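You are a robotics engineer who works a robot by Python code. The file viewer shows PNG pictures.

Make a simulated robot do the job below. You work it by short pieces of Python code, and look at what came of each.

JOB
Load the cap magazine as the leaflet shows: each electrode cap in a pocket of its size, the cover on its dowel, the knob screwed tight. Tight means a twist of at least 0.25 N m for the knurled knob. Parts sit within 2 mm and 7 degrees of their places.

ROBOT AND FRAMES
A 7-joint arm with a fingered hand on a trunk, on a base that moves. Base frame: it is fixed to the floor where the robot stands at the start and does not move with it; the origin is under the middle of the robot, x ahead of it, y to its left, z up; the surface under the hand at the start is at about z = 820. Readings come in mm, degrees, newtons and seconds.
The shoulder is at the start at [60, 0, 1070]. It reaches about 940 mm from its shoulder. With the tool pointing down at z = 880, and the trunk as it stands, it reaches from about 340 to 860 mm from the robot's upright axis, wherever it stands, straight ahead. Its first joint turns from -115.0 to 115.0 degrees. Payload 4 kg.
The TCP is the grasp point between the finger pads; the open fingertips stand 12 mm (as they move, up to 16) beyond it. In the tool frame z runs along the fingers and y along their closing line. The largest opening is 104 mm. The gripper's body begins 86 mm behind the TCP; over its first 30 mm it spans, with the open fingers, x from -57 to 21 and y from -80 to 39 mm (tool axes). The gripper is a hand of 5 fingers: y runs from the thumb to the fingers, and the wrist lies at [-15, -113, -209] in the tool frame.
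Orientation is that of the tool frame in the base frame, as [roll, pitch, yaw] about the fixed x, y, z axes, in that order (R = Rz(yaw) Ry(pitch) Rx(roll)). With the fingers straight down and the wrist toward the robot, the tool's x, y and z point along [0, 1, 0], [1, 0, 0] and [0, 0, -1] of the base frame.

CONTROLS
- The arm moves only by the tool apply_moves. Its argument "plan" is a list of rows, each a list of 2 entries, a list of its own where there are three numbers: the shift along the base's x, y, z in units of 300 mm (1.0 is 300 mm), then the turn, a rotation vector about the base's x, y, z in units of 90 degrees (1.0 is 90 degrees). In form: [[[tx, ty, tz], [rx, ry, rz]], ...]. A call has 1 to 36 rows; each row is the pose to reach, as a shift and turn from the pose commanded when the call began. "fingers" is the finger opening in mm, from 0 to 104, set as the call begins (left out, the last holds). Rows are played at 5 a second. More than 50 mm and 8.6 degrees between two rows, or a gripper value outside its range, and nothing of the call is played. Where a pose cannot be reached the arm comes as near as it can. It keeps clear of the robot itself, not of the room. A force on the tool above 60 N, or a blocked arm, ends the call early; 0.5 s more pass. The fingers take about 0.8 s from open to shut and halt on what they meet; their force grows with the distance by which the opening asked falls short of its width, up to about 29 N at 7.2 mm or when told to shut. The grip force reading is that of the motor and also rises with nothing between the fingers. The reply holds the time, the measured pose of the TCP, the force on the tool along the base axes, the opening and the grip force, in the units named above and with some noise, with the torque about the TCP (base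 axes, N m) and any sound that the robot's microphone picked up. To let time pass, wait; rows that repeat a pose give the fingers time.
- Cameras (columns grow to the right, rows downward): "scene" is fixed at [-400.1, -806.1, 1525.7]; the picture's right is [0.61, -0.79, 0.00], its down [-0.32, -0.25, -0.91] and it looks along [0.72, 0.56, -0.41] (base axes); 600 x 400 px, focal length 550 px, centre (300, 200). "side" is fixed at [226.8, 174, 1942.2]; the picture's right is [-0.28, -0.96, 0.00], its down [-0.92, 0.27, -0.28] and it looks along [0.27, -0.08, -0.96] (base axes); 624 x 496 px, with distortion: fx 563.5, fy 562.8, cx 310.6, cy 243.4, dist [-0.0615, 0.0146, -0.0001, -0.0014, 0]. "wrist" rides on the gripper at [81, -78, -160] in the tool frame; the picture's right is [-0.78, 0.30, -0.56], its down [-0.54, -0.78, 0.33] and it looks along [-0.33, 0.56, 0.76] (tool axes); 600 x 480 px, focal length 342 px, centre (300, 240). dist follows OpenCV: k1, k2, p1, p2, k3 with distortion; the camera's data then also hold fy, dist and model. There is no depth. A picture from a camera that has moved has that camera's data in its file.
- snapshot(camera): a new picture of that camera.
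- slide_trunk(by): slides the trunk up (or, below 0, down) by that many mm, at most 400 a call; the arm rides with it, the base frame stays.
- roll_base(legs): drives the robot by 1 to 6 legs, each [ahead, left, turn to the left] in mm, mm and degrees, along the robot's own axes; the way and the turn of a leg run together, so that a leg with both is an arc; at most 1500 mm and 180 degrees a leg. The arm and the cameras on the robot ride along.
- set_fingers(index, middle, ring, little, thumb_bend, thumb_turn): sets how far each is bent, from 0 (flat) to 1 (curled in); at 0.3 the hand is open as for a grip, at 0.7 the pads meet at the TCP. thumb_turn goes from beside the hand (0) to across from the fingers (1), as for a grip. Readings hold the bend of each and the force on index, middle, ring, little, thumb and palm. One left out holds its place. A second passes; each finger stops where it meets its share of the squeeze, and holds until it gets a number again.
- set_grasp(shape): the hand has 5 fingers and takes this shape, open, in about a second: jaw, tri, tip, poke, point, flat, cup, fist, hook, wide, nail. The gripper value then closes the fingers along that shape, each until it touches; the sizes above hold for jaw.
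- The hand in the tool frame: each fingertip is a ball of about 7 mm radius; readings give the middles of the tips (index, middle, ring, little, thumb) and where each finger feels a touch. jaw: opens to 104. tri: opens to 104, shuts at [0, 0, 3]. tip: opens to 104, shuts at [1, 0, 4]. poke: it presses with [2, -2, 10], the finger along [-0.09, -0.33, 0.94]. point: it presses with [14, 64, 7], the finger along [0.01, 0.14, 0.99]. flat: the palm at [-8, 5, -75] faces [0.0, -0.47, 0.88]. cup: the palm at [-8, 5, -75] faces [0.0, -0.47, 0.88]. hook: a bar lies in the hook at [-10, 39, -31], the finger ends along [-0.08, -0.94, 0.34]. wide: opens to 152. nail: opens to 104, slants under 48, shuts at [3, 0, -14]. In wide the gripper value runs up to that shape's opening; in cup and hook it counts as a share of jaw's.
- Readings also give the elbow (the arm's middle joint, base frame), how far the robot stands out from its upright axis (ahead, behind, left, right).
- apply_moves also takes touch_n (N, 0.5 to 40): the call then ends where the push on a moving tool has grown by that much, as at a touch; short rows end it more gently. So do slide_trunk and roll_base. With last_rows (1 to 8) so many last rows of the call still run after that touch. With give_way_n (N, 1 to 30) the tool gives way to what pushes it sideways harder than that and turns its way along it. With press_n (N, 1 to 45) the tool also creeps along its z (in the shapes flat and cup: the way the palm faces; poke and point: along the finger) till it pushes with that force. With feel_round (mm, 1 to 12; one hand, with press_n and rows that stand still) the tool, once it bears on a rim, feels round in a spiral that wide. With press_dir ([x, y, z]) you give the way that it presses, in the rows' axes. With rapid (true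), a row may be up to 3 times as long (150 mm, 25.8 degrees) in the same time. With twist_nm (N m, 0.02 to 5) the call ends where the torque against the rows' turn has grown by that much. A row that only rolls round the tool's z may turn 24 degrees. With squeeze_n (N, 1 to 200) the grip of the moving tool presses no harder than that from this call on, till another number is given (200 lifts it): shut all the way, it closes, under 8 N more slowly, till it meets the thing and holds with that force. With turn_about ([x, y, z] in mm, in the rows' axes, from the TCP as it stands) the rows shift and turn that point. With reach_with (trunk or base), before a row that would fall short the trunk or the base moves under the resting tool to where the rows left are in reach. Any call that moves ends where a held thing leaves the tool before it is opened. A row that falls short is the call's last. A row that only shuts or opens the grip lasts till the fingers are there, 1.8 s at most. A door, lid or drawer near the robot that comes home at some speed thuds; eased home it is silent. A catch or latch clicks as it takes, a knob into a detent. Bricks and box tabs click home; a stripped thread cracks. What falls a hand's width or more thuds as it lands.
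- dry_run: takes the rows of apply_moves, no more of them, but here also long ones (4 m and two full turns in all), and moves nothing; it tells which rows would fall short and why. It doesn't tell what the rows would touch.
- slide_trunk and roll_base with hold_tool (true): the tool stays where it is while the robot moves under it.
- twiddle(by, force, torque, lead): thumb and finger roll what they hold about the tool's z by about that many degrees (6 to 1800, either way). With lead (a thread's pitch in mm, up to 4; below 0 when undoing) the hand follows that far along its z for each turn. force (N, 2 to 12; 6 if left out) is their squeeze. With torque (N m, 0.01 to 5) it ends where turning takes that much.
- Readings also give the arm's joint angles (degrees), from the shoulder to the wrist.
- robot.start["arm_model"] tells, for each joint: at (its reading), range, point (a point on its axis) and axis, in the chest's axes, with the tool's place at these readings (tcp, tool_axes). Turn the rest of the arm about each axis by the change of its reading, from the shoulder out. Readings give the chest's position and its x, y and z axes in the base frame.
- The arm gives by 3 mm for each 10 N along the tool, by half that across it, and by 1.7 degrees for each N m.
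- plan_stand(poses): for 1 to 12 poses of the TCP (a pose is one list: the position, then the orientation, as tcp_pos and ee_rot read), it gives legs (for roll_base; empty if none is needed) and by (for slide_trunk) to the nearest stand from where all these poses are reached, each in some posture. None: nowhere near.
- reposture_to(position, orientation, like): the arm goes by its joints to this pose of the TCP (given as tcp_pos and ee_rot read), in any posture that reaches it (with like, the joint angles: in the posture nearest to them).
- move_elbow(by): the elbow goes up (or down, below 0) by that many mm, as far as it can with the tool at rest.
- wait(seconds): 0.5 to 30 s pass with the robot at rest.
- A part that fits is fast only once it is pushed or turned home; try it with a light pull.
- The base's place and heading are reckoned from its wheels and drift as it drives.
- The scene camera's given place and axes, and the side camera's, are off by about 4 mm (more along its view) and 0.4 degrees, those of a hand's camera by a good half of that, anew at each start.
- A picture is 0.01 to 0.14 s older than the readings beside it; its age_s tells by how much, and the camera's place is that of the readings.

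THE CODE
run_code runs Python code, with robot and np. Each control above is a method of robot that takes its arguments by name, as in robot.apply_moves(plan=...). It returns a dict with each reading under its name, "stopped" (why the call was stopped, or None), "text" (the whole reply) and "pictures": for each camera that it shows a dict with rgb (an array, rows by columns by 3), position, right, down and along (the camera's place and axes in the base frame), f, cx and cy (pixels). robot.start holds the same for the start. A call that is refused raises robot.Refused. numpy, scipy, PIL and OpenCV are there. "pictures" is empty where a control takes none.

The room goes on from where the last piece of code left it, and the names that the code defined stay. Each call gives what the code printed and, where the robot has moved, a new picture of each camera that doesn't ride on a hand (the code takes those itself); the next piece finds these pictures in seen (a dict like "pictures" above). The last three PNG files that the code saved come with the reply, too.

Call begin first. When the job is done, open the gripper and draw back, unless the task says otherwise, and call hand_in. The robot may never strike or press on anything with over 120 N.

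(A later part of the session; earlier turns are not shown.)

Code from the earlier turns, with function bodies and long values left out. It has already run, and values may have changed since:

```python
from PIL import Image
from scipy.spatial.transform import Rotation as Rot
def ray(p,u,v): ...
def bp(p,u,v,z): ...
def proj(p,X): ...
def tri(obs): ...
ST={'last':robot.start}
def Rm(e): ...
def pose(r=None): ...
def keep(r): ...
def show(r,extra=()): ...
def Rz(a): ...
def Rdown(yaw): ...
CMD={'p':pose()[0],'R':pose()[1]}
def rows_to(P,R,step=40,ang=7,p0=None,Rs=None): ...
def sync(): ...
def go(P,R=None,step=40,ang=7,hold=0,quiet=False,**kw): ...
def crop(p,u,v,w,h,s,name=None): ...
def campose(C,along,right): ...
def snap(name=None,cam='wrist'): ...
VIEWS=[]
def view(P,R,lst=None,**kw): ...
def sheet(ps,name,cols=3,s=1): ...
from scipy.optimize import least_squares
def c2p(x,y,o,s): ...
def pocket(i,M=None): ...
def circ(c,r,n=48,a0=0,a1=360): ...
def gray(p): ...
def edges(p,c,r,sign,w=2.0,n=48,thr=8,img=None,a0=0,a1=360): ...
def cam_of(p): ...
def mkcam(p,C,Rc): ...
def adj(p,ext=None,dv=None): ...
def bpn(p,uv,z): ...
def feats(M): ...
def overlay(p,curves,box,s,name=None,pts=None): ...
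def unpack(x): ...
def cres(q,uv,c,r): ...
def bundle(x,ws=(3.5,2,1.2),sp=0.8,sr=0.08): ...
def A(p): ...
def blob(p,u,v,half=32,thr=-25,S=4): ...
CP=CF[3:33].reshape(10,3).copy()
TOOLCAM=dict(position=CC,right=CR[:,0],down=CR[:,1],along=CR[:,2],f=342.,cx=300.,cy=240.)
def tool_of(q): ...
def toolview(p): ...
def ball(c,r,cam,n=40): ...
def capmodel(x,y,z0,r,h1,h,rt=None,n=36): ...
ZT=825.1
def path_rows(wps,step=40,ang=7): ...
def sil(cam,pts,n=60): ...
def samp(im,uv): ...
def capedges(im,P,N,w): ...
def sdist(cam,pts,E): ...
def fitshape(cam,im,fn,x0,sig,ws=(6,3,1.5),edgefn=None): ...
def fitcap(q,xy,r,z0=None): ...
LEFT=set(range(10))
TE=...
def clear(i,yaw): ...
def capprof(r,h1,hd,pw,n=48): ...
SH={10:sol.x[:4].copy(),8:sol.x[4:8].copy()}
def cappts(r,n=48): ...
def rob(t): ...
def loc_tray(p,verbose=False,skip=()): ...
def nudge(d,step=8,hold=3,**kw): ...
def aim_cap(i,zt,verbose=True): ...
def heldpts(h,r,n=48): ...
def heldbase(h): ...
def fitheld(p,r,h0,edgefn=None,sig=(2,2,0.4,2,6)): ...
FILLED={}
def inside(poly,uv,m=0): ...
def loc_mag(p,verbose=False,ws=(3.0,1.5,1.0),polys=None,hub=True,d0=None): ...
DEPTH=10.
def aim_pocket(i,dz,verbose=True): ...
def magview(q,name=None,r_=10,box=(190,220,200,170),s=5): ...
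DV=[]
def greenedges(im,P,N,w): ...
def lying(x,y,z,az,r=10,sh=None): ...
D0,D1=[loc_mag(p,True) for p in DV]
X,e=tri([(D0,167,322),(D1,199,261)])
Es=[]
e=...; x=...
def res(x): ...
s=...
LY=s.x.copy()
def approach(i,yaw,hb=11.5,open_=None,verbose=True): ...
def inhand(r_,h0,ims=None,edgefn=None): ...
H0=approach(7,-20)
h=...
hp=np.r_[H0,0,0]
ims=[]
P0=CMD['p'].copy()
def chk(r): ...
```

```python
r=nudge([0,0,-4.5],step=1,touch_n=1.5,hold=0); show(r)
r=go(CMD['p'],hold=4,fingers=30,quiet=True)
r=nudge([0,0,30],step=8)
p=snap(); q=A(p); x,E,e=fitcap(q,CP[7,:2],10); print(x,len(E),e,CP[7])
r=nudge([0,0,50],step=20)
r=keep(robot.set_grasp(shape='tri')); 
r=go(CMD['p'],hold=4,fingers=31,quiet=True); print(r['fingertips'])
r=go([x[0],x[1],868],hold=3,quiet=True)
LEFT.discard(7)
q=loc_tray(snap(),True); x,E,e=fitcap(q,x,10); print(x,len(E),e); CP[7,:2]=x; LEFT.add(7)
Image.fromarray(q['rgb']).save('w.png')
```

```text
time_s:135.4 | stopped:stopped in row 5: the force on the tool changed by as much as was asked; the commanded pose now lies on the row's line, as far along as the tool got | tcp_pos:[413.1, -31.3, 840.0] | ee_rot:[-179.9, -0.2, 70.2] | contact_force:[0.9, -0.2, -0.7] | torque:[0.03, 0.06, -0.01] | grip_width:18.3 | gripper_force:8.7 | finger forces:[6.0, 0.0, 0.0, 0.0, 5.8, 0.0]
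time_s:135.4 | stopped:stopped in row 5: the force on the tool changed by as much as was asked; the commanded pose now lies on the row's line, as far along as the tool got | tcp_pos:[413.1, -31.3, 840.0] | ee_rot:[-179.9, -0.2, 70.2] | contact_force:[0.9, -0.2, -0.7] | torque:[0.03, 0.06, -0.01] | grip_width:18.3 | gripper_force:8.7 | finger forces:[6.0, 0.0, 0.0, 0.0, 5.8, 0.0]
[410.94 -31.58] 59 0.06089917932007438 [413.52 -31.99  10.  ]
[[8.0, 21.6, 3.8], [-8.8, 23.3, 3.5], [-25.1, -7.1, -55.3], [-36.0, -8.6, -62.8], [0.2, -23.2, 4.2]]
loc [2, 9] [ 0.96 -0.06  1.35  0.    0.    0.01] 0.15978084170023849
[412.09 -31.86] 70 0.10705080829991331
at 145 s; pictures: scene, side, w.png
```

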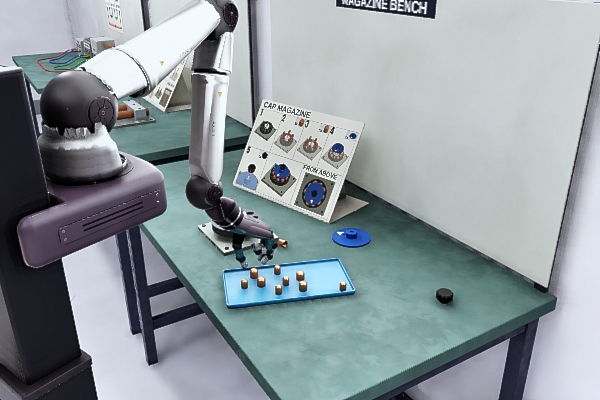

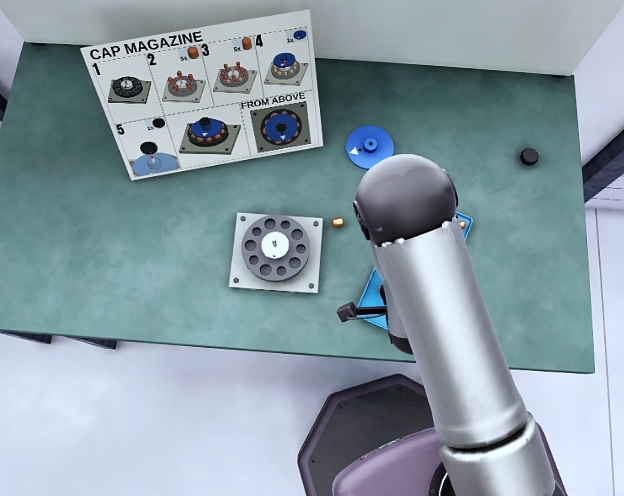

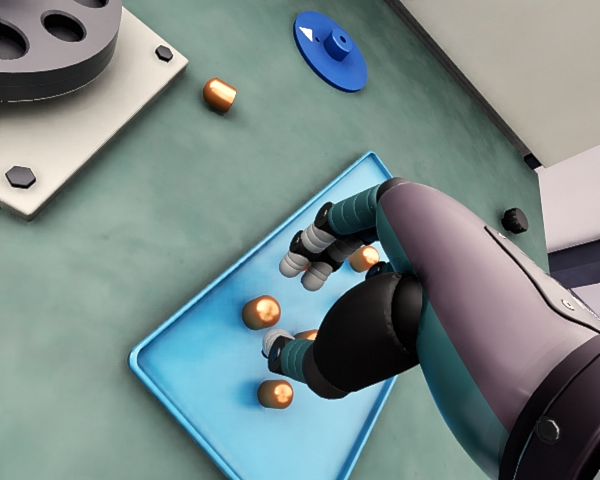

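```python
def descend(i,hb=11.5,verbose=True):
    zt=ZT+hb+4.5
    d,q,x,E=aim_cap(i,858,verbose)
    r=nudge(d); assert not r['stopped']
    d,q,x,E=aim_cap(i,zt+3,verbose); r=nudge(d,step=4,touch_n=3); assert not r['stopped']
    for k in range(4):
        d,q,x,E=aim_cap(i,zt,verbose)
        if np.abs(d).max()<0.6: break
        r=nudge(d,step=4,touch_n=3); assert not r['stopped']
    T,Rt=tool_of(q)
    return Rt.T@(np.r_[x,ZT]-T)
H0=descend(7,11.0); print(H0)
r=go(CMD['p'],hold=4,fingers=0,squeeze_n=8,quiet=True); print(r['fingertips'])
ims=[]; hp=np.r_[H0,0,0]; h=inhand(10,hp,ims); hp[:2]=h[:2]
chk(nudge([0,0,8],step=3))
P0=CMD['p'].copy()
chk(go(P0+[-35,28,0],step=8,quiet=True))
chk(go(P0,step=15,quiet=True))
chk(go(P0+[-35,28,0],step=25,quiet=True))
chk(go(P0,step=25,quiet=True))
sheet(ims,'a.png',3)
```

```text
loc [2, 7, 9] [ 0.95 -0.04  1.4   0.01  0.01  0.01] 0.1187965712556563
cap [412.1  -31.86] 70 0.09 tool [411.13 -33.64 868.91] d [  0.97   1.78 -10.91]
loc [2, 7, 9] [ 1.31 -1.26  0.82 -0.03 -0.03  0.09] 0.12444601812260073
cap [412.18 -31.84] 61 0.1 tool [412.58 -30.94 857.44] d [ -0.4   -0.9  -13.84]
loc [7, 9] [ 0.89 -0.03  0.35 -0.    0.02  0.05] 0.13852209532296392
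cap [412.14 -31.91] 65 0.15 tool [412.01 -30.92 843.66] d [ 0.13 -0.99 -3.06]
loc [7, 9] [ 0.12 -1.16 -0.07  0.    0.    0.02] 0.12564666836224883
cap [412.13 -31.88] 60 0.14 tool [411.96 -32.45 841.05] d [ 0.17  0.58 -0.45]
[ 0.59 -0.01 15.95]
[[9.0, 11.7, 3.6], [-8.5, 12.2, 3.6], [-24.9, -5.8, -65.3], [-36.0, -5.6, -70.3], [-0.7, -16.2, 2.8]]
t 151.1 h [ 0.55 -0.4  15.99 -1.5  -1.1 ] 26 0.07 w 13.7 [3.5, 4.5, 0.0, 0.0, 7.1, 0.0] [9.0, 11.7, 3.6] [-0.7, -16.2, 2.8] [[5.4, 7.7, 4.1], [-4.5, 7.9, 3.9], None, None, [-0.3, -10.4, 2.9]]
t 152.5 h [ 0.52 -0.43 15.97 -0.61 -1.25] 31 0.09 w 13.7 [3.5, 4.4, 0.1, 0.1, 7.3, 0.1] [9.0, 11.7, 3.6] [-0.7, -16.2, 2.8] [[5.3, 8.5, 3.1], [-4.6, 7.8, 4.0], None, None, [-0.1, -10.1, 2.8]]
t 154.1 h [ 0.57 -0.48 15.97 -0.63 -1.29] 32 0.09 w 13.6 [3.5, 3.8, 0.0, 0.0, 7.0, 0.1] [9.0, 11.7, 3.6] [1.3, -15.7, 3.6] [[6.0, 7.4, 4.4], [-5.0, 8.6, 3.8], None, None, [0.3, -9.7, 2.8]]
t 155.2 h [ 0.94 -0.58 15.95 -0.29 -1.12] 30 0.06 w 12.8 [3.7, 3.4, 0.0, 0.0, 6.9, 0.0] [9.0, 11.7, 3.6] [1.3, -15.7, 3.6] [[6.3, 7.8, 4.2], [-5.5, 8.0, 4.5], None, None, [1.4, -9.2, 2.8]]
t 156.2 h [ 0.58 -0.02 15.9   1.01 -0.49] 31 0.06 w 13.6 [4.4, 3.7, 0.0, 0.1, 7.7, 0.1] [9.0, 11.7, 3.6] [1.1, -15.6, 1.6] [[5.9, 8.8, 4.3], [-6.0, 8.7, 3.6], None, None, [-0.4, -9.6, 1.5]]
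t 157.1 h [ 0.59  0.02 15.96  0.83 -0.87] 31 0.09 w 13.7 [4.3, 3.7, 0.0, 0.0, 7.7, 0.0] [9.0, 11.7, 3.6] [1.1, -15.6, 1.6] [[6.3, 8.1, 4.0], [-5.8, 7.1, 3.6], None, None, [0.0, -10.5, 2.6]]
at 157 s; pictures: scene, side, a.png
```

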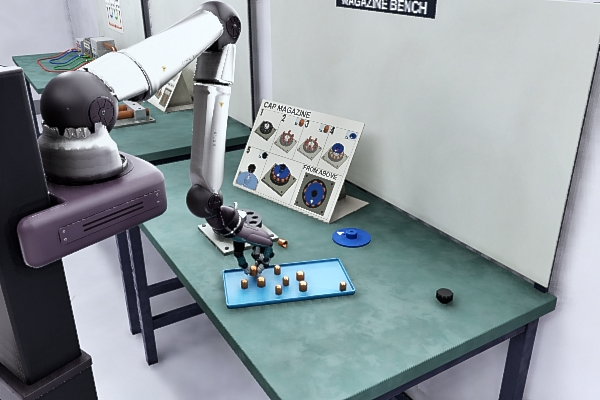

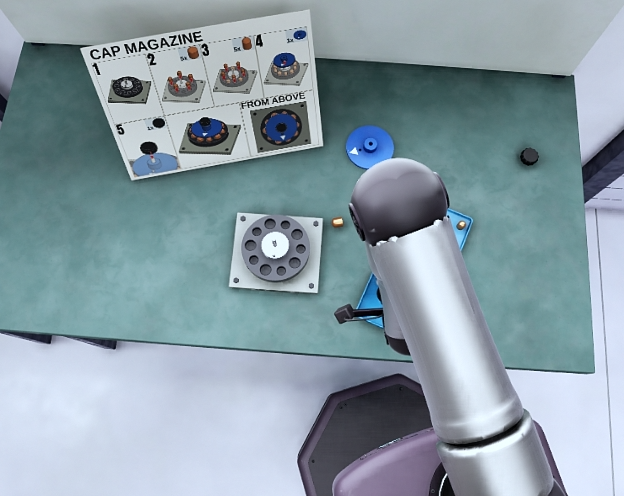

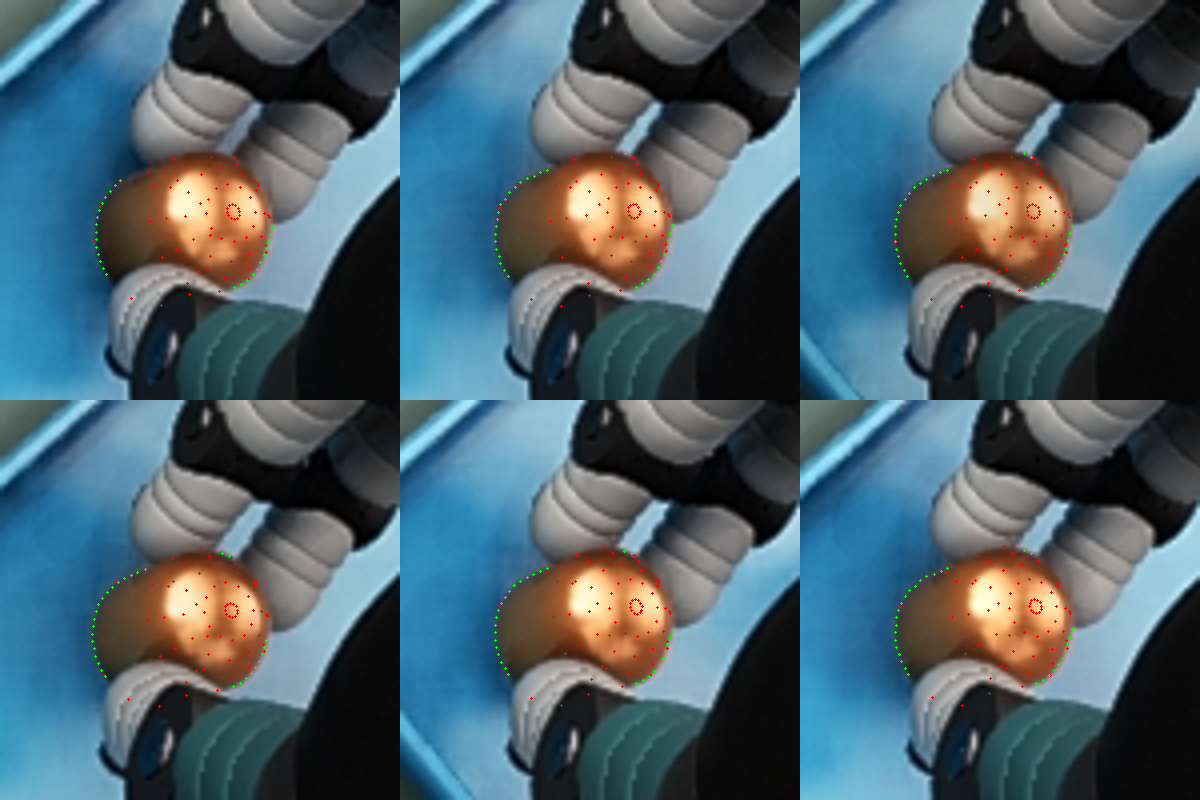

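```python
def slow(P,R=None,v=8,w=2.5,hold=0,**kw):
    # eased straight move, at most v mm and w deg a row
    R=CMD['R'] if R is None else R; P=np.array(P,float)
    p0,Rs=CMD['p'].copy(),CMD['R'].copy()
    d=P-p0; rv=Rot.from_matrix(R@Rs.T).as_rotvec(degrees=True)
    N=max(np.linalg.norm(d)/v,np.linalg.norm(rv)/w,1e-3)
    k=int(np.ceil(N/31))
    for j in range(k):
        n=int(np.ceil(N/k))+3
        sp=np.minimum(1,np.minimum(np.arange(1,n+1),np.arange(n,0,-1))/4.); s=np.cumsum(sp)/sp.sum()
        rows=[[(d/k*t/300).tolist(),(rv/k*t/90).tolist()] for t in s]
        if j==k-1: rows+=[rows[-1]]*min(hold,36-len(rows))
        r=keep(robot.apply_moves(plan=rows,**kw))
        Pj=p0+d*(j+1)/k
        if r['stopped'] or np.linalg.norm(pose(r)[0]-Pj)>8:
            sync(); print(r['text']); raise RuntimeError('move failed')
        CMD['p']=Pj; CMD['R']=Rot.from_rotvec(rv*(j+1)/k,degrees=True).as_matrix()@Rs
    return r
def grip(r=None):
    r=r or ST['last']; print('t',r['time_s'],r['tcp_pos'],'w',r['grip_width'],r['finger forces'],'F',r.get('mean force',r['contact_force']),r.get('touch'))
ims=[]
chk(slow([CMD['p'][0],CMD['p'][1],870]))
HELD=inhand(10,hp); LEFT.discard(7)
P=pocket(4)
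grip(slow([500,20,897],Rdown(-5)))
grip(slow([P[0],P[1],897],Rdown(0),hold=2))
HANDPOLY=np.array([(268,283),(275,255),(298,232),(325,205),(380,172),(420,175),(600,320),(600,480),(480,480),(410,375),(335,395),(258,360),(255,312),(258,292)],np.float32)
d,q=aim_pocket(4,10)
magview(q,'a.png'); Image.fromarray(q['rgb']).save('w.png')
```

```text
t 158.7 h [ 0.19 -0.24 15.94  0.33 -2.3 ] 31 0.06 w 13.5 [4.7, 4.3, 0.0, 0.0, 7.5, 0.0] [7.9, 12.0, 4.1] [-0.2, -16.0, 1.7] [[4.8, 7.7, 4.0], [-5.4, 7.7, 3.6], None, None, [0.2, -9.4, 3.1]]
t 158.7 h [ 0.19 -0.25 15.94  0.29 -2.34] 31 0.06 w 13.5 [4.7, 4.3, 0.0, 0.0, 7.5, 0.0] [7.9, 12.0, 4.1] [-0.2, -16.0, 1.7] [[4.8, 7.7, 4.0], [-5.4, 7.7, 3.6], None, None, [0.2, -9.4, 3.1]]
t 162.5 [499.3, 20.3, 896.8] w 13.5 [4.9, 4.5, 0.0, 0.0, 7.4, 0.0] F [-0.3, 0.2, -0.6] [[4.5, 7.9, 4.3], [-6.2, 8.1, 3.4], None, None, [0.1, -10.1, 2.7]]
t 166.9 [561.5, 107.4, 896.5] w 13.5 [4.9, 4.5, 0.0, 0.0, 7.3, 0.1] F [-0.01, -0.07, -0.46] [[4.6, 8.3, 3.6], [-6.2, 7.2, 3.5], None, None, [-0.3, -10.4, 2.5]]
locmag 365 [-0.15  0.75  0.83  0.   -0.04 -0.01] 0.091
base-pocket [ 0.57  0.   13.53] tool tilt [ 0.04 -0.2 ]
at 167 s; pictures: scene, side, a.png, w.png
```

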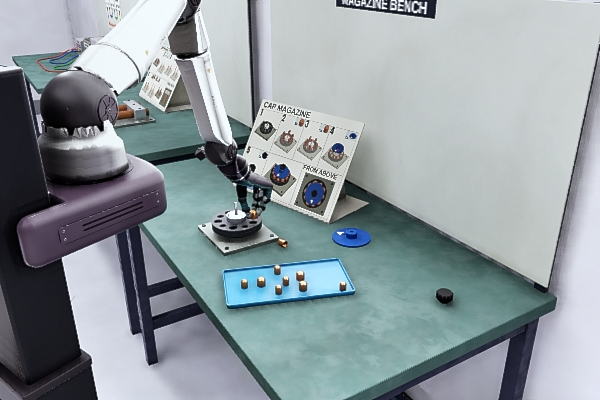

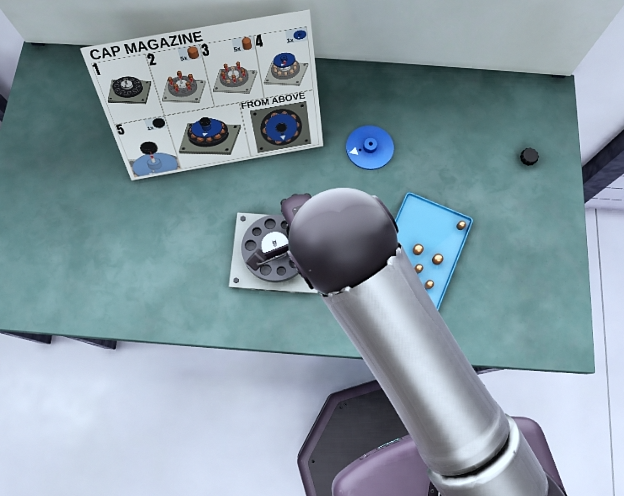

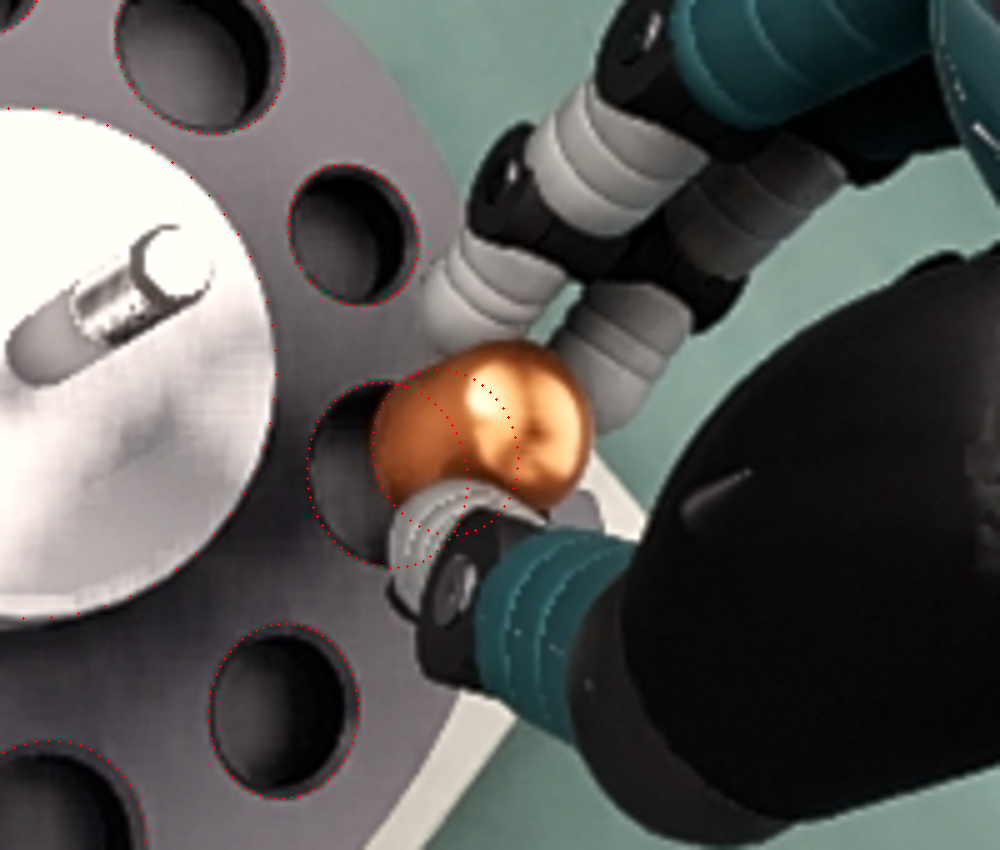

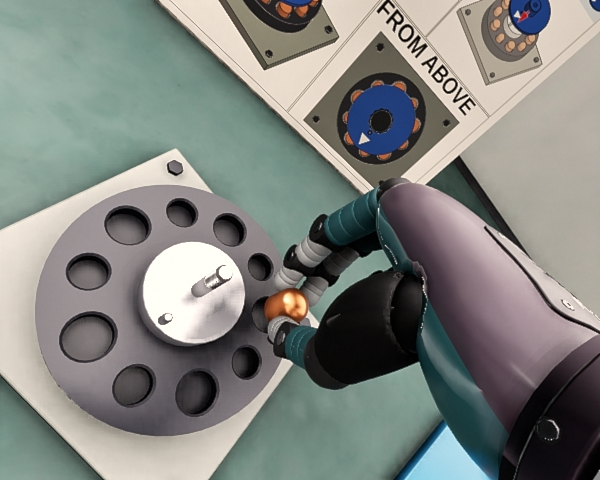

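```python
def orangeedges(im,P,N,w):
    ts=np.arange(-w-2.5,w+2.51,0.25); V=samp(im,P[:,None]+N[:,None]*ts[None,:,None])
    f=V[...,0]-V[...,2]; E=[];NN=[]
    for i in range(len(P)):
        if P[i,1]>312 and P[i,0]<298 and P[i,0]>268: continue
        best=None
        for k in range(10,len(ts)-10):
            if f[i,k-9]>28 and f[i,k+9]<18 and f[i,k-9]-f[i,k+9]>25:
                d=f[i,k-2]-f[i,k+2]
                if best is None or d>best[0]: best=(d,k)
        if best:
            k=best[1]; b=f[i]; mid=(b[k-7]+b[k+7])/2
            for kk in range(k-8,k+9):
                if b[kk]>=mid>b[kk+1]:
                    E.append(P[i]+N[i]*(ts[kk]+0.25*(mid-b[kk])/(b[kk+1]-b[kk]))); NN.append(N[i]); break
    return np.array(E).reshape(-1,2),np.array(NN).reshape(-1,2)
def aim_pocket(i,dz,verbose=True,refit=True):
    global HELD
    r_=10 if i%2==0 else 8
    p=snap(); q=loc_mag(p,False); T,Rt=tool_of(q)
    if refit:
        h,E,e=fitshape(TOOLCAM,p['rgb'],lambda h:heldpts(h,r_),np.r_[HELD[:2],HZ,HELD[3:]],np.array([1,1,0.1,2,2.]),ws=(3,1.5),edgefn=orangeedges)
        q['E']=E
        if len(E)>25 and e<0.35: HELD=h
        else: print('held fit poor',len(E),e)
    B=T+Rt@heldbase(HELD)
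    d=pocket(i)+[0,0,dz]-B
    if verbose: print('held',HELD,'base-pocket',B-pocket(i),'n',len(q['pts']),round(q['err'],2))
    return d,q
HZ=15.95
def servo(i,dz,tol=0.3,n=6,tz=0.8):
    for k in range(n):
        d,q=aim_pocket(i,dz)
        if np.linalg.norm(d[:2])<tol and abs(d[2])<tz: break
        r=nudge(d,step=2.5,touch_n=2.5)
        if r['stopped']: break
    return q
q=servo(4,5,0.6,2); q=servo(4,2)
magview(q,'a.png',box=(230,260,100,90),s=10);
```

```text
held [ 0.07 -0.55 15.97 -0.2  -1.73] base-pocket [ 0.37  0.01 13.51] n 364 0.09
held [ 0.19 -0.61 15.97 -1.97 -1.66] base-pocket [0.07 0.32 5.57] n 355 0.09
held [ 0.19 -0.58 15.97 -2.44 -1.68] base-pocket [0.19 0.33 5.59] n 354 0.09
held [ 0.03 -0.79 15.97 -3.31 -0.96] base-pocket [-0.52  0.    2.47] n 349 0.1
held [ 0.12 -1.   15.96 -3.22  0.14] base-pocket [ 0.02 -0.2   1.53] n 353 0.1
at 171 s; pictures: scene, side, a.png
```

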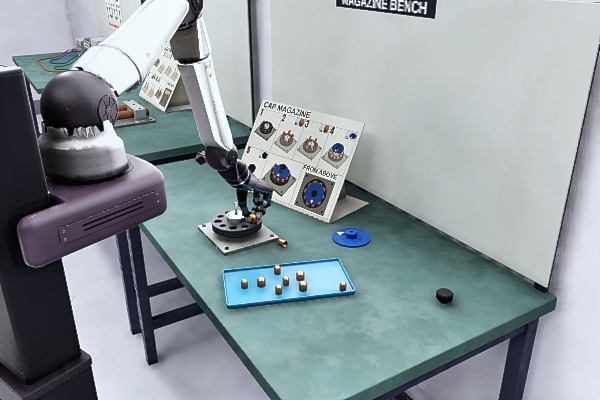

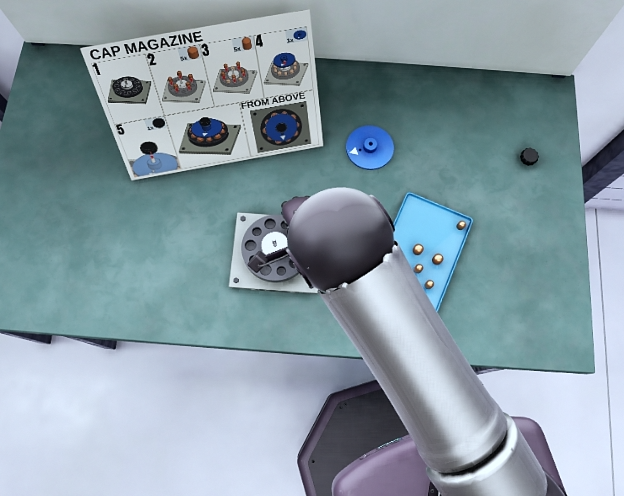

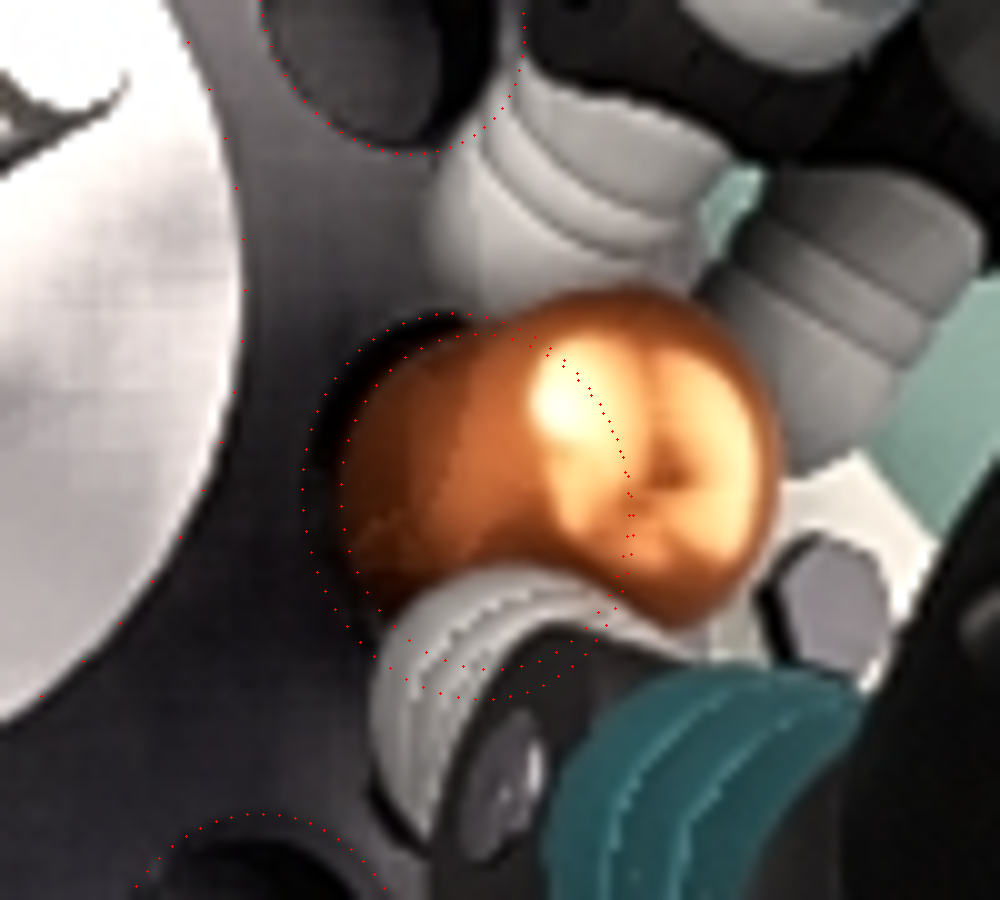

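```python
r=nudge([0,0,-5.5],step=0.8,touch_n=3,hold=2); grip(r)
d,q=aim_pocket(4,-4)
magview(q,'a.png',box=(230,260,100,90),s=10);
```

```text
t 172.7 [561.2, 107.4, 879.3] w 14.0 [5.9, 3.6, 0.0, 0.0, 7.5, 0.0] F [0.39, -0.01, 0.46] [[4.8, 8.3, 4.6], [-6.5, 8.0, 4.2], None, None, [0.1, -11.0, 2.8]]
held [ 0.06 -0.83 16.   -9.2  -5.82] base-pocket [ 1.18 -1.05 -3.69] n 341 0.1
at 173 s; pictures: scene, side, a.png
```

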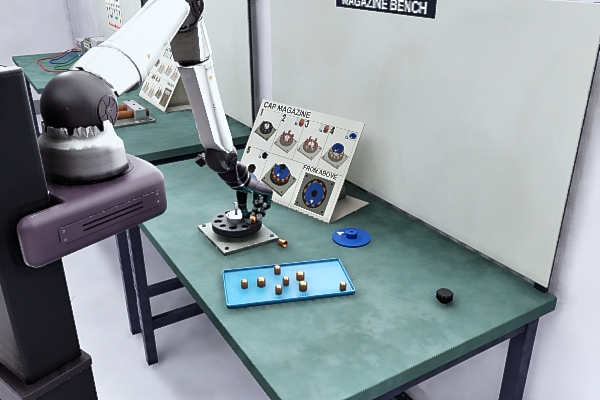

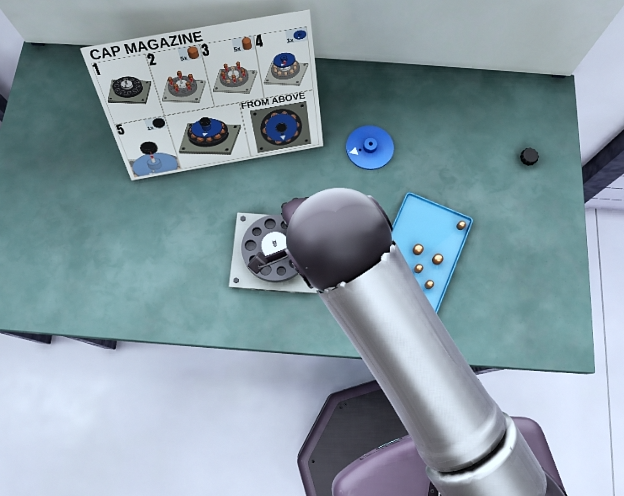

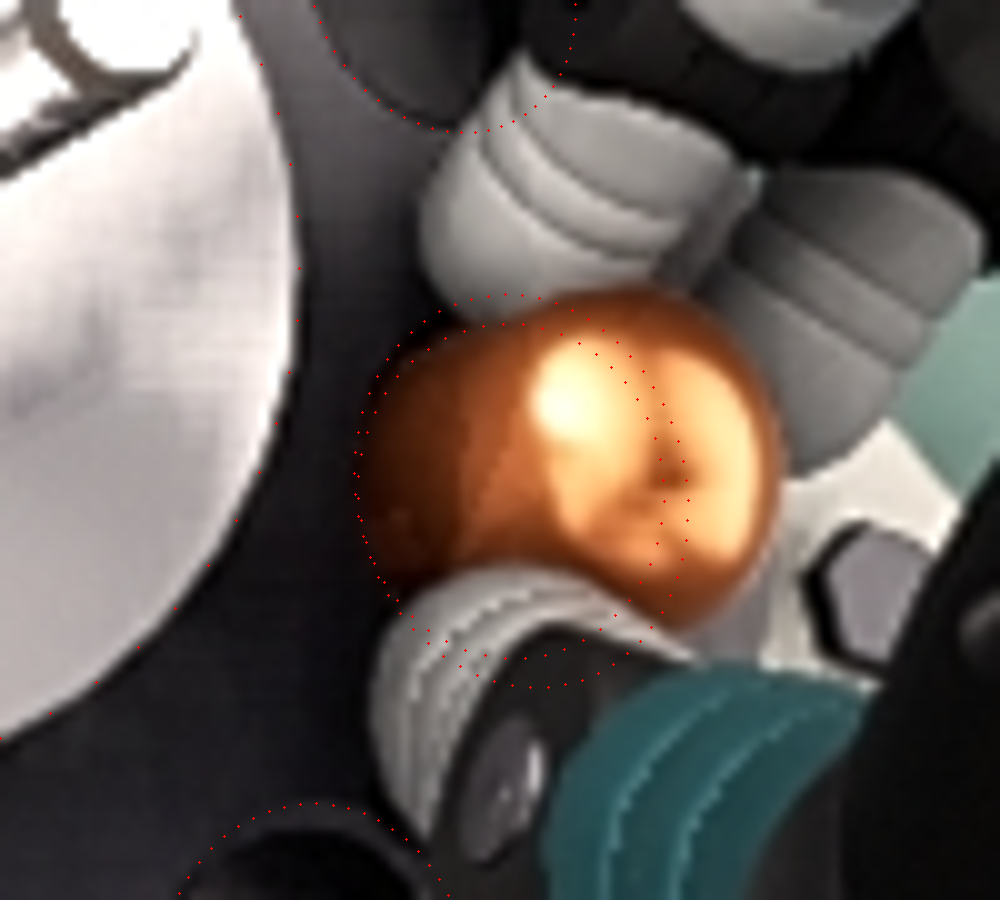

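```python
r=nudge([0,0,-2],step=0.5,touch_n=2,hold=2); grip(r)
r=go(CMD['p'],hold=4,fingers=23,quiet=True); grip(r); print([l for l in r['text'].split('\n') if 'sound' in l.lower() or 'heard' in l.lower()])
q1=loc_mag(snap())
r=nudge([0,0,30],step=6)
FILLED[4]=10
def seat(q,i,show_=True):
    r_=10 if i%2==0 else 8; c=pocket(i)
    m=cappts(r_); m=m.copy(); m[:48,2]=12
    def ef(im,P,N,w):
        ts=np.arange(-w-2.5,w+2.51,0.25); V=samp(im,P[:,None]+N[:,None]*ts[None,:,None]); f=V[...,0]-V[...,2]; E=[]
        up=proj(q,c+[0,0,5])-proj(q,c); up/=np.linalg.norm(up)
        for j in range(len(P)):
            if N[j]@up<-0.1 or inside(HANDPOLY,P[j:j+1])[0]: continue
            dd=f[j,8:-12]-f[j,12:-8]; k=np.argmax(dd)+10
            if f[j,k-9]>28 and f[j,k+9]<18: E.append(P[j]+N[j]*ts[k])
        return np.array(E).reshape(-1,2),None
    x,E,e=fitshape(q,q['rgb'],lambda x:m+c+x,[0,0,-DEPTH],np.array([0.3,0.3,10]),ws=(7,3,1.5),edgefn=ef)
    if show_: print('seat',i,x,len(E),round(e,2))
    return x,E,m+c+x
q=loc_mag(snap(),True); x,E,m=seat(q,4)
sheet([overlay(q1,[],(210,250,120,110),6),overlay(q,[m[::3]],(180,270,120,110),6,None,E)],'a.png',2)
```

```text
time_s:174.0 | stopped:stopped in row 4: the force on the tool changed by as much as was asked; the commanded pose now lies on the row's line, as far along as the tool got | tcp_pos:[561.5, 107.8, 879.3] | ee_rot:[180.0, 0.2, 89.7] | contact_force:[-0.6, -0.4, -0.3] | torque:[-0.01, 0.03, -0.02] | grip_width:14.1 | gripper_force:8.4 | finger forces:[5.1, 3.8, 0.1, 0.0, 7.3, 0.0]
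t 174.0 [561.5, 107.8, 879.3] w 14.1 [5.1, 3.8, 0.1, 0.0, 7.3, 0.0] F [-0.6, -0.4, -0.3] [[4.7, 6.5, 4.3], [-5.9, 8.2, 3.5], None, None, [0.5, -11.2, 2.6]]
t 175.8 [561.5, 107.9, 879.4] w 24.2 [0.0, 0.1, 0.1, 0.0, 0.1, 0.0] F [-0.11, -0.21, 0.09] None
[]
locmag 399 [-0.88  0.67 -1.26 -0.01  0.02 -0.03] 0.09
seat 4 [  0.   0. -10.] 3 9
at 178 s; pictures: scene, side, a.png
```

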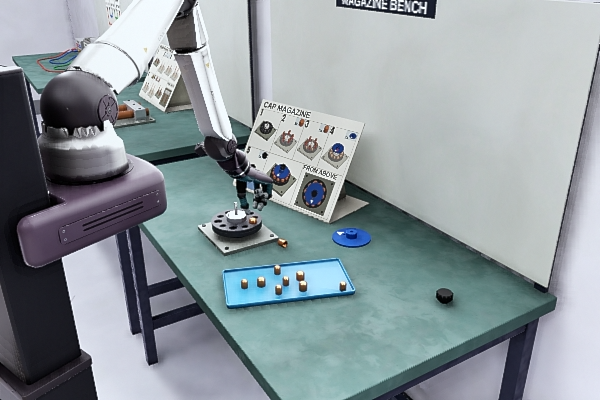

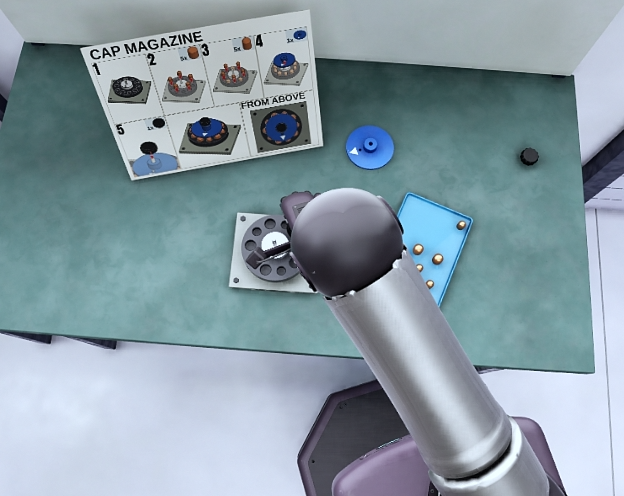

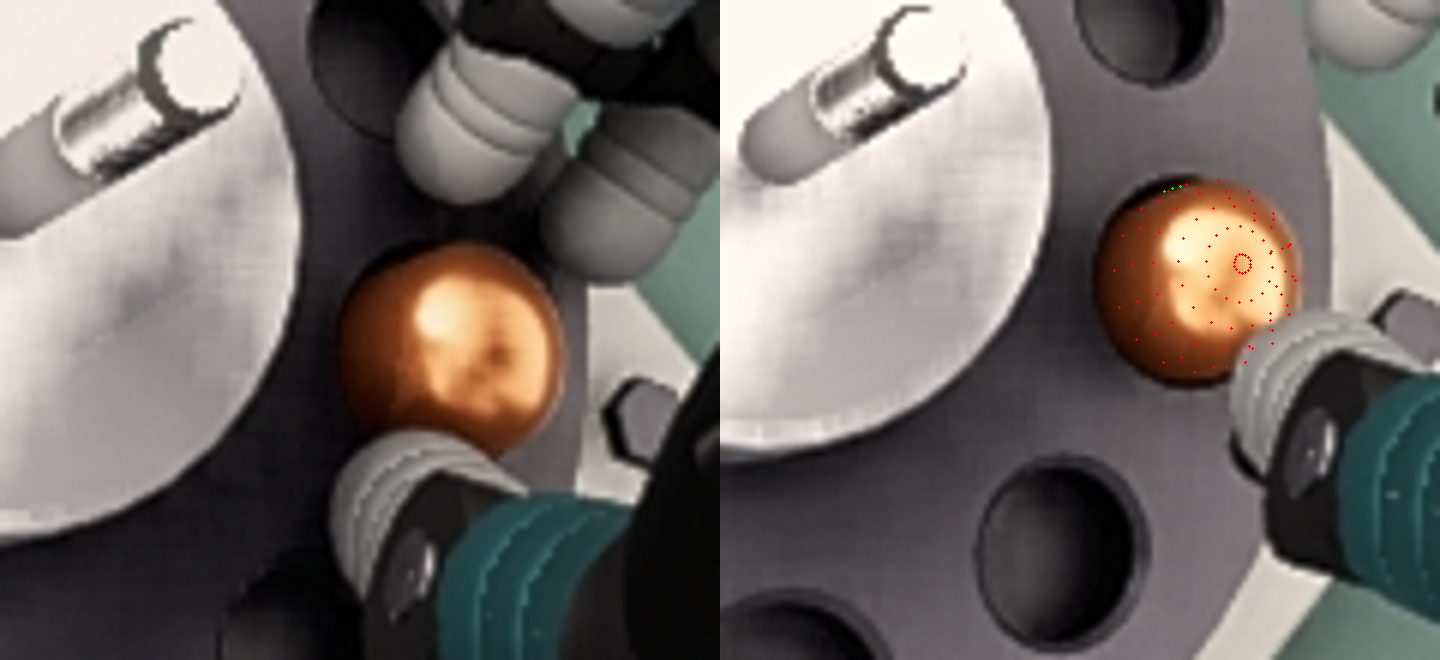

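```python
def clear3(i,yaw,op=None):
    c=CP[i,:2];r=CP[i,2]; R=Rdown(yaw)[:2,:2]; m=99
    o=(op or 2*r+8)/2+7
    for (x,y),rad,low in [((9,o),7,1),((-9,o),7,1),((9,o+3),8,0),((-9,o+3),8,0),((0,-o),8,1),((0,-o-4),9.5,0)]:
        f=c+R@[x,y]
        for j in LEFT:
            if j!=i: m=min(m,np.linalg.norm(f-CP[j,:2])-CP[j,2]-rad)
        if low:
            for a,b in TE:
                t=(b-a)/np.linalg.norm(b-a); m=min(m,abs(t[0]*(f-a)[1]-t[1]*(f-a)[0])-rad-2)
    return m
print('   ',list(range(-120,121,15)))
for i in sorted(LEFT): print(i,CP[i],[int(clear3(i,y)) for y in range(-120,121,15)])
# pocket depth from the floor's far edge in an empty pocket
q=loc_mag(VIEWS[6]); 
ims=[overlay(q,[circ(pocket(i)-[0,0,dz],10.5 if i%2==0 else 8.5,40) for i in (8,9,0) ]+[circ(pocket(i)-[0,0,1],10.5 if i%2==0 else 8.5,40) for i in (8,9,0) ],(165,190,65,100),8) for dz in (10,12)]
sheet(ims,'a.png',2)
```

```text
[-120, -105, -90, -75, -60, -45, -30, -15, 0, 15, 30, 45, 60, 75, 90, 105, 120]
1 [ 494.38 -229.45    8.  ] [-8, -6, -8, -8, -6, -8, -7, -6, -7, -8, -9, -8, -8, -9, -6, -7, -9]
2 [ 470.8  -125.06   10.  ] [1, 1, 5, 11, 10, 3, 0, -2, 0, 6, 1, 0, 1, 6, 12, 8, 3]
3 [ 440.   -156.94   10.  ] [1, 4, 3, 2, 5, 10, 14, 11, 5, 1, 0, 3, 1, 1, 4, 5, 3]
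4 [457.38 -65.85   8.  ] [-1, 0, 2, 6, 11, 10, 5, 1, -1, -2, -2, -1, -2, -2, -2, 0, 3]
5 [ 432.42 -112.81    8.  ] [3, 3, 4, 5, 1, -1, 0, 1, -1, -1, 0, 4, 10, 6, 2, 2, 5]
6 [ 394.98 -122.5     8.  ] [3, 3, 3, 6, 9, 8, 2, 0, 0, 2, 0, 0, 3, 6, 8, 11, 11]
8 [395.27 -69.82  10.  ] [11, 11, 12, 6, 0, -3, -2, 1, 7, 14, 20, 21, 15, 11, 5, 0, -2]
9 [365.24 -44.97   8.  ] [14, 9, 3, -1, -2, 0, -1, -2, 0, 4, 10, 16, 21, 16, 10, 4, 0]
at 178 s; pictures: a.png
```

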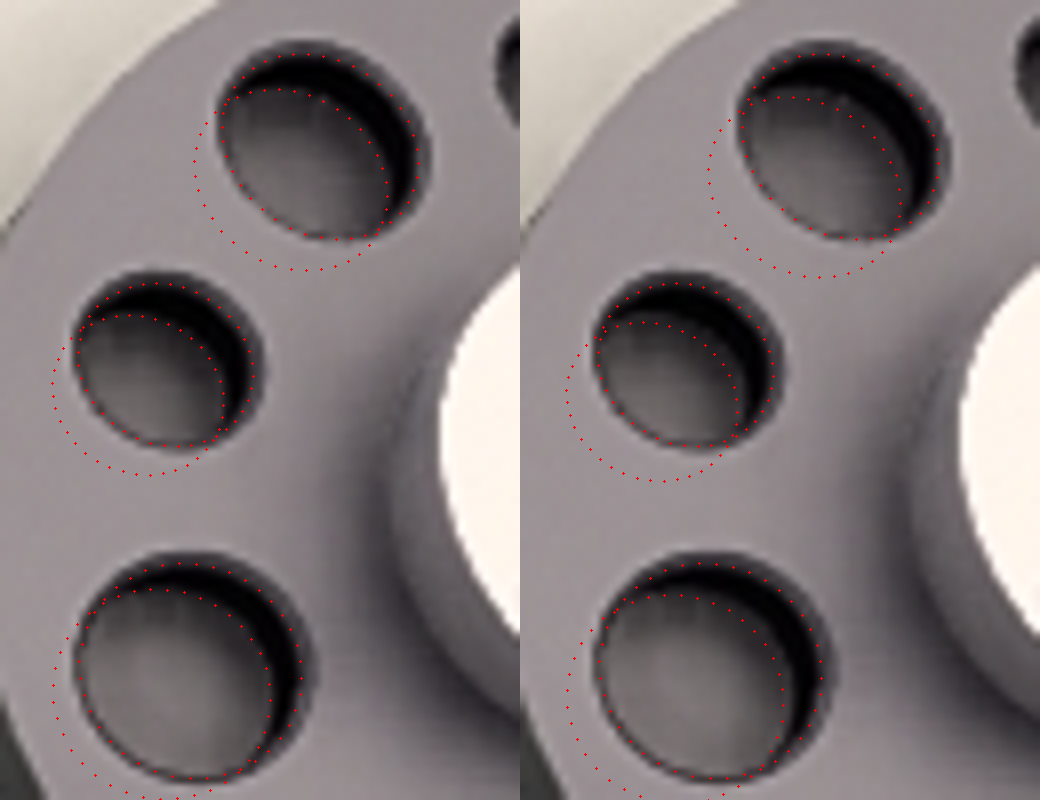

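```python
def drychk(wps):
    d=robot.dry_run(plan=path_rows(wps,step=100,ang=15)); t=d['text'].split('fingertips')[0]
    if 'every row is in reach' not in t: print(t); raise RuntimeError('dry run')
def cur_yaw(): 
    y=CMD['R'][:,1]; return np.degrees(np.arctan2(y[1],y[0]))
def goyaw(P,yaw,fn=None,**kw):
    fn=fn or go; y0=cur_yaw(); p0=CMD['p'].copy(); n=int(abs(yaw-y0)//120)+1
    for k in range(1,n+1):
        r=fn(p0+(np.array(P,float)-p0)*k/n,Rdown(y0+(yaw-y0)*k/n),**kw)
        assert not r['stopped'] and np.linalg.norm(np.array(r['tcp_pos'])-(p0+(np.array(P,float)-p0)*k/n))<8,r['text']
    return r
def pick(i,yaw,hb=11.0,op=None,zs=945):
    global HELD,HZ,hp
    r_=CP[i,2]; op=op or 2*r_+8
    if CMD['p'][2]<zs-5: go([CMD['p'][0],CMD['p'][1],zs],quiet=True)
    r=goyaw([CP[i,0],CP[i,1],zs],yaw,fingers=op,quiet=True,step=35,ang=6)
    r=go([CP[i,0],CP[i,1],866],hold=3,quiet=True,step=25); assert not r['stopped']; print(r['joint angles'],r['grip_width'])
    H0=descend(i,hb,False); print('before',H0)
    r=go(CMD['p'],hold=4,fingers=0,squeeze_n=8,quiet=True); grip(r)
    LEFT.discard(i); ims=[]
    hp=np.r_[H0,0,0]; h=inhand(r_,hp,ims); hp[:2]=h[:2]; HZ=H0[2]
    slow(CMD['p']+[0,0,6],v=2); inhand(r_,hp,ims)
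    slow([CMD['p'][0],CMD['p'][1],868],v=6); HELD=inhand(r_,hp,ims)
    sheet(ims,'b.png',3)
def carry(k,yaw,via=(),z=905):
    P=pocket(k)
    wps=[(np.array([CMD['p'][0],CMD['p'][1],z]),cur_yaw())]+[(np.array([v[0],v[1],z]),v[2]) for v in via]+[(np.array([P[0],P[1],z]),yaw)]
    drychk([(p,Rdown(y)) for p,y in wps]+[(P+[0,0,12],Rdown(yaw))])
    for p,y in wps: r=goyaw(p,y,slow)
    grip(r); print(r['joint angles'])
    r=slow([P[0],P[1],897],v=5,hold=2)
    d,q=aim_pocket(k,10); magview(q,'a.png',r_=10 if k%2==0 else 8)
pick(8,35)
carry(6,45,via=[(590,60,45)])
```

```text
[29.6, 69.2, -0.9, 116.7, -59.5, -40.6, -7.3] 29.0
before [-0.35 -0.54 15.35]
t 189.3 [394.6, -67.2, 840.2] w 14.9 [1.7, 3.1, 0.0, 0.0, 4.5, 0.1] F [0.0, 0.22, 0.2] [[4.4, 7.4, 2.7], [-4.5, 7.8, 3.9], None, None, [-0.3, -12.4, 3.3]]
t 189.3 h [-0.84 -1.13 15.39 -1.03 -0.25] 27 0.08 w 14.9 [1.7, 3.1, 0.0, 0.0, 4.5, 0.1] [9.0, 11.0, 2.6] [0.8, -16.6, 3.3] [[4.4, 7.4, 2.7], [-4.5, 7.8, 3.9], None, None, [-0.3, -12.4, 3.3]]
t 190.8 h [-0.89 -1.28 15.34  0.87 -0.5 ] 30 0.07 w 14.9 [1.7, 3.1, 0.0, 0.0, 4.5, 0.1] [9.0, 11.0, 2.6] [0.8, -16.6, 3.3] [[5.4, 7.3, 2.9], [-5.4, 7.6, 4.4], None, None, [-0.5, -10.7, 3.5]]
t 192.4 h [-0.93 -0.78 15.41  1.09 -0.66] 33 0.09 w 12.9 [1.5, 4.1, 0.1, 0.1, 5.6, 0.0] [9.1, 10.9, 4.4] [0.0, -16.5, 3.8] [[4.7, 7.5, 3.7], [-6.2, 8.1, 4.4], None, None, [-1.2, -9.9, 3.2]]
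t 204.8 [598.7, 150.2, 905.2] w 13.9 [1.5, 5.6, 0.0, 0.0, 7.1, 0.0] F [0.2, -0.3, -0.4] [[5.1, 6.6, 2.8], [-5.7, 7.6, 3.9], None, None, [-1.5, -10.4, 3.5]]
[6.1, 70.0, 18.0, 87.1, -79.5, -10.3, 33.1]
held [-1.11 -0.87 15.39  0.7  -1.17] base-pocket [ 0.94 -3.36 14.06] n 372 0.11
at 207 s; pictures: scene, side, b.png, a.png
```

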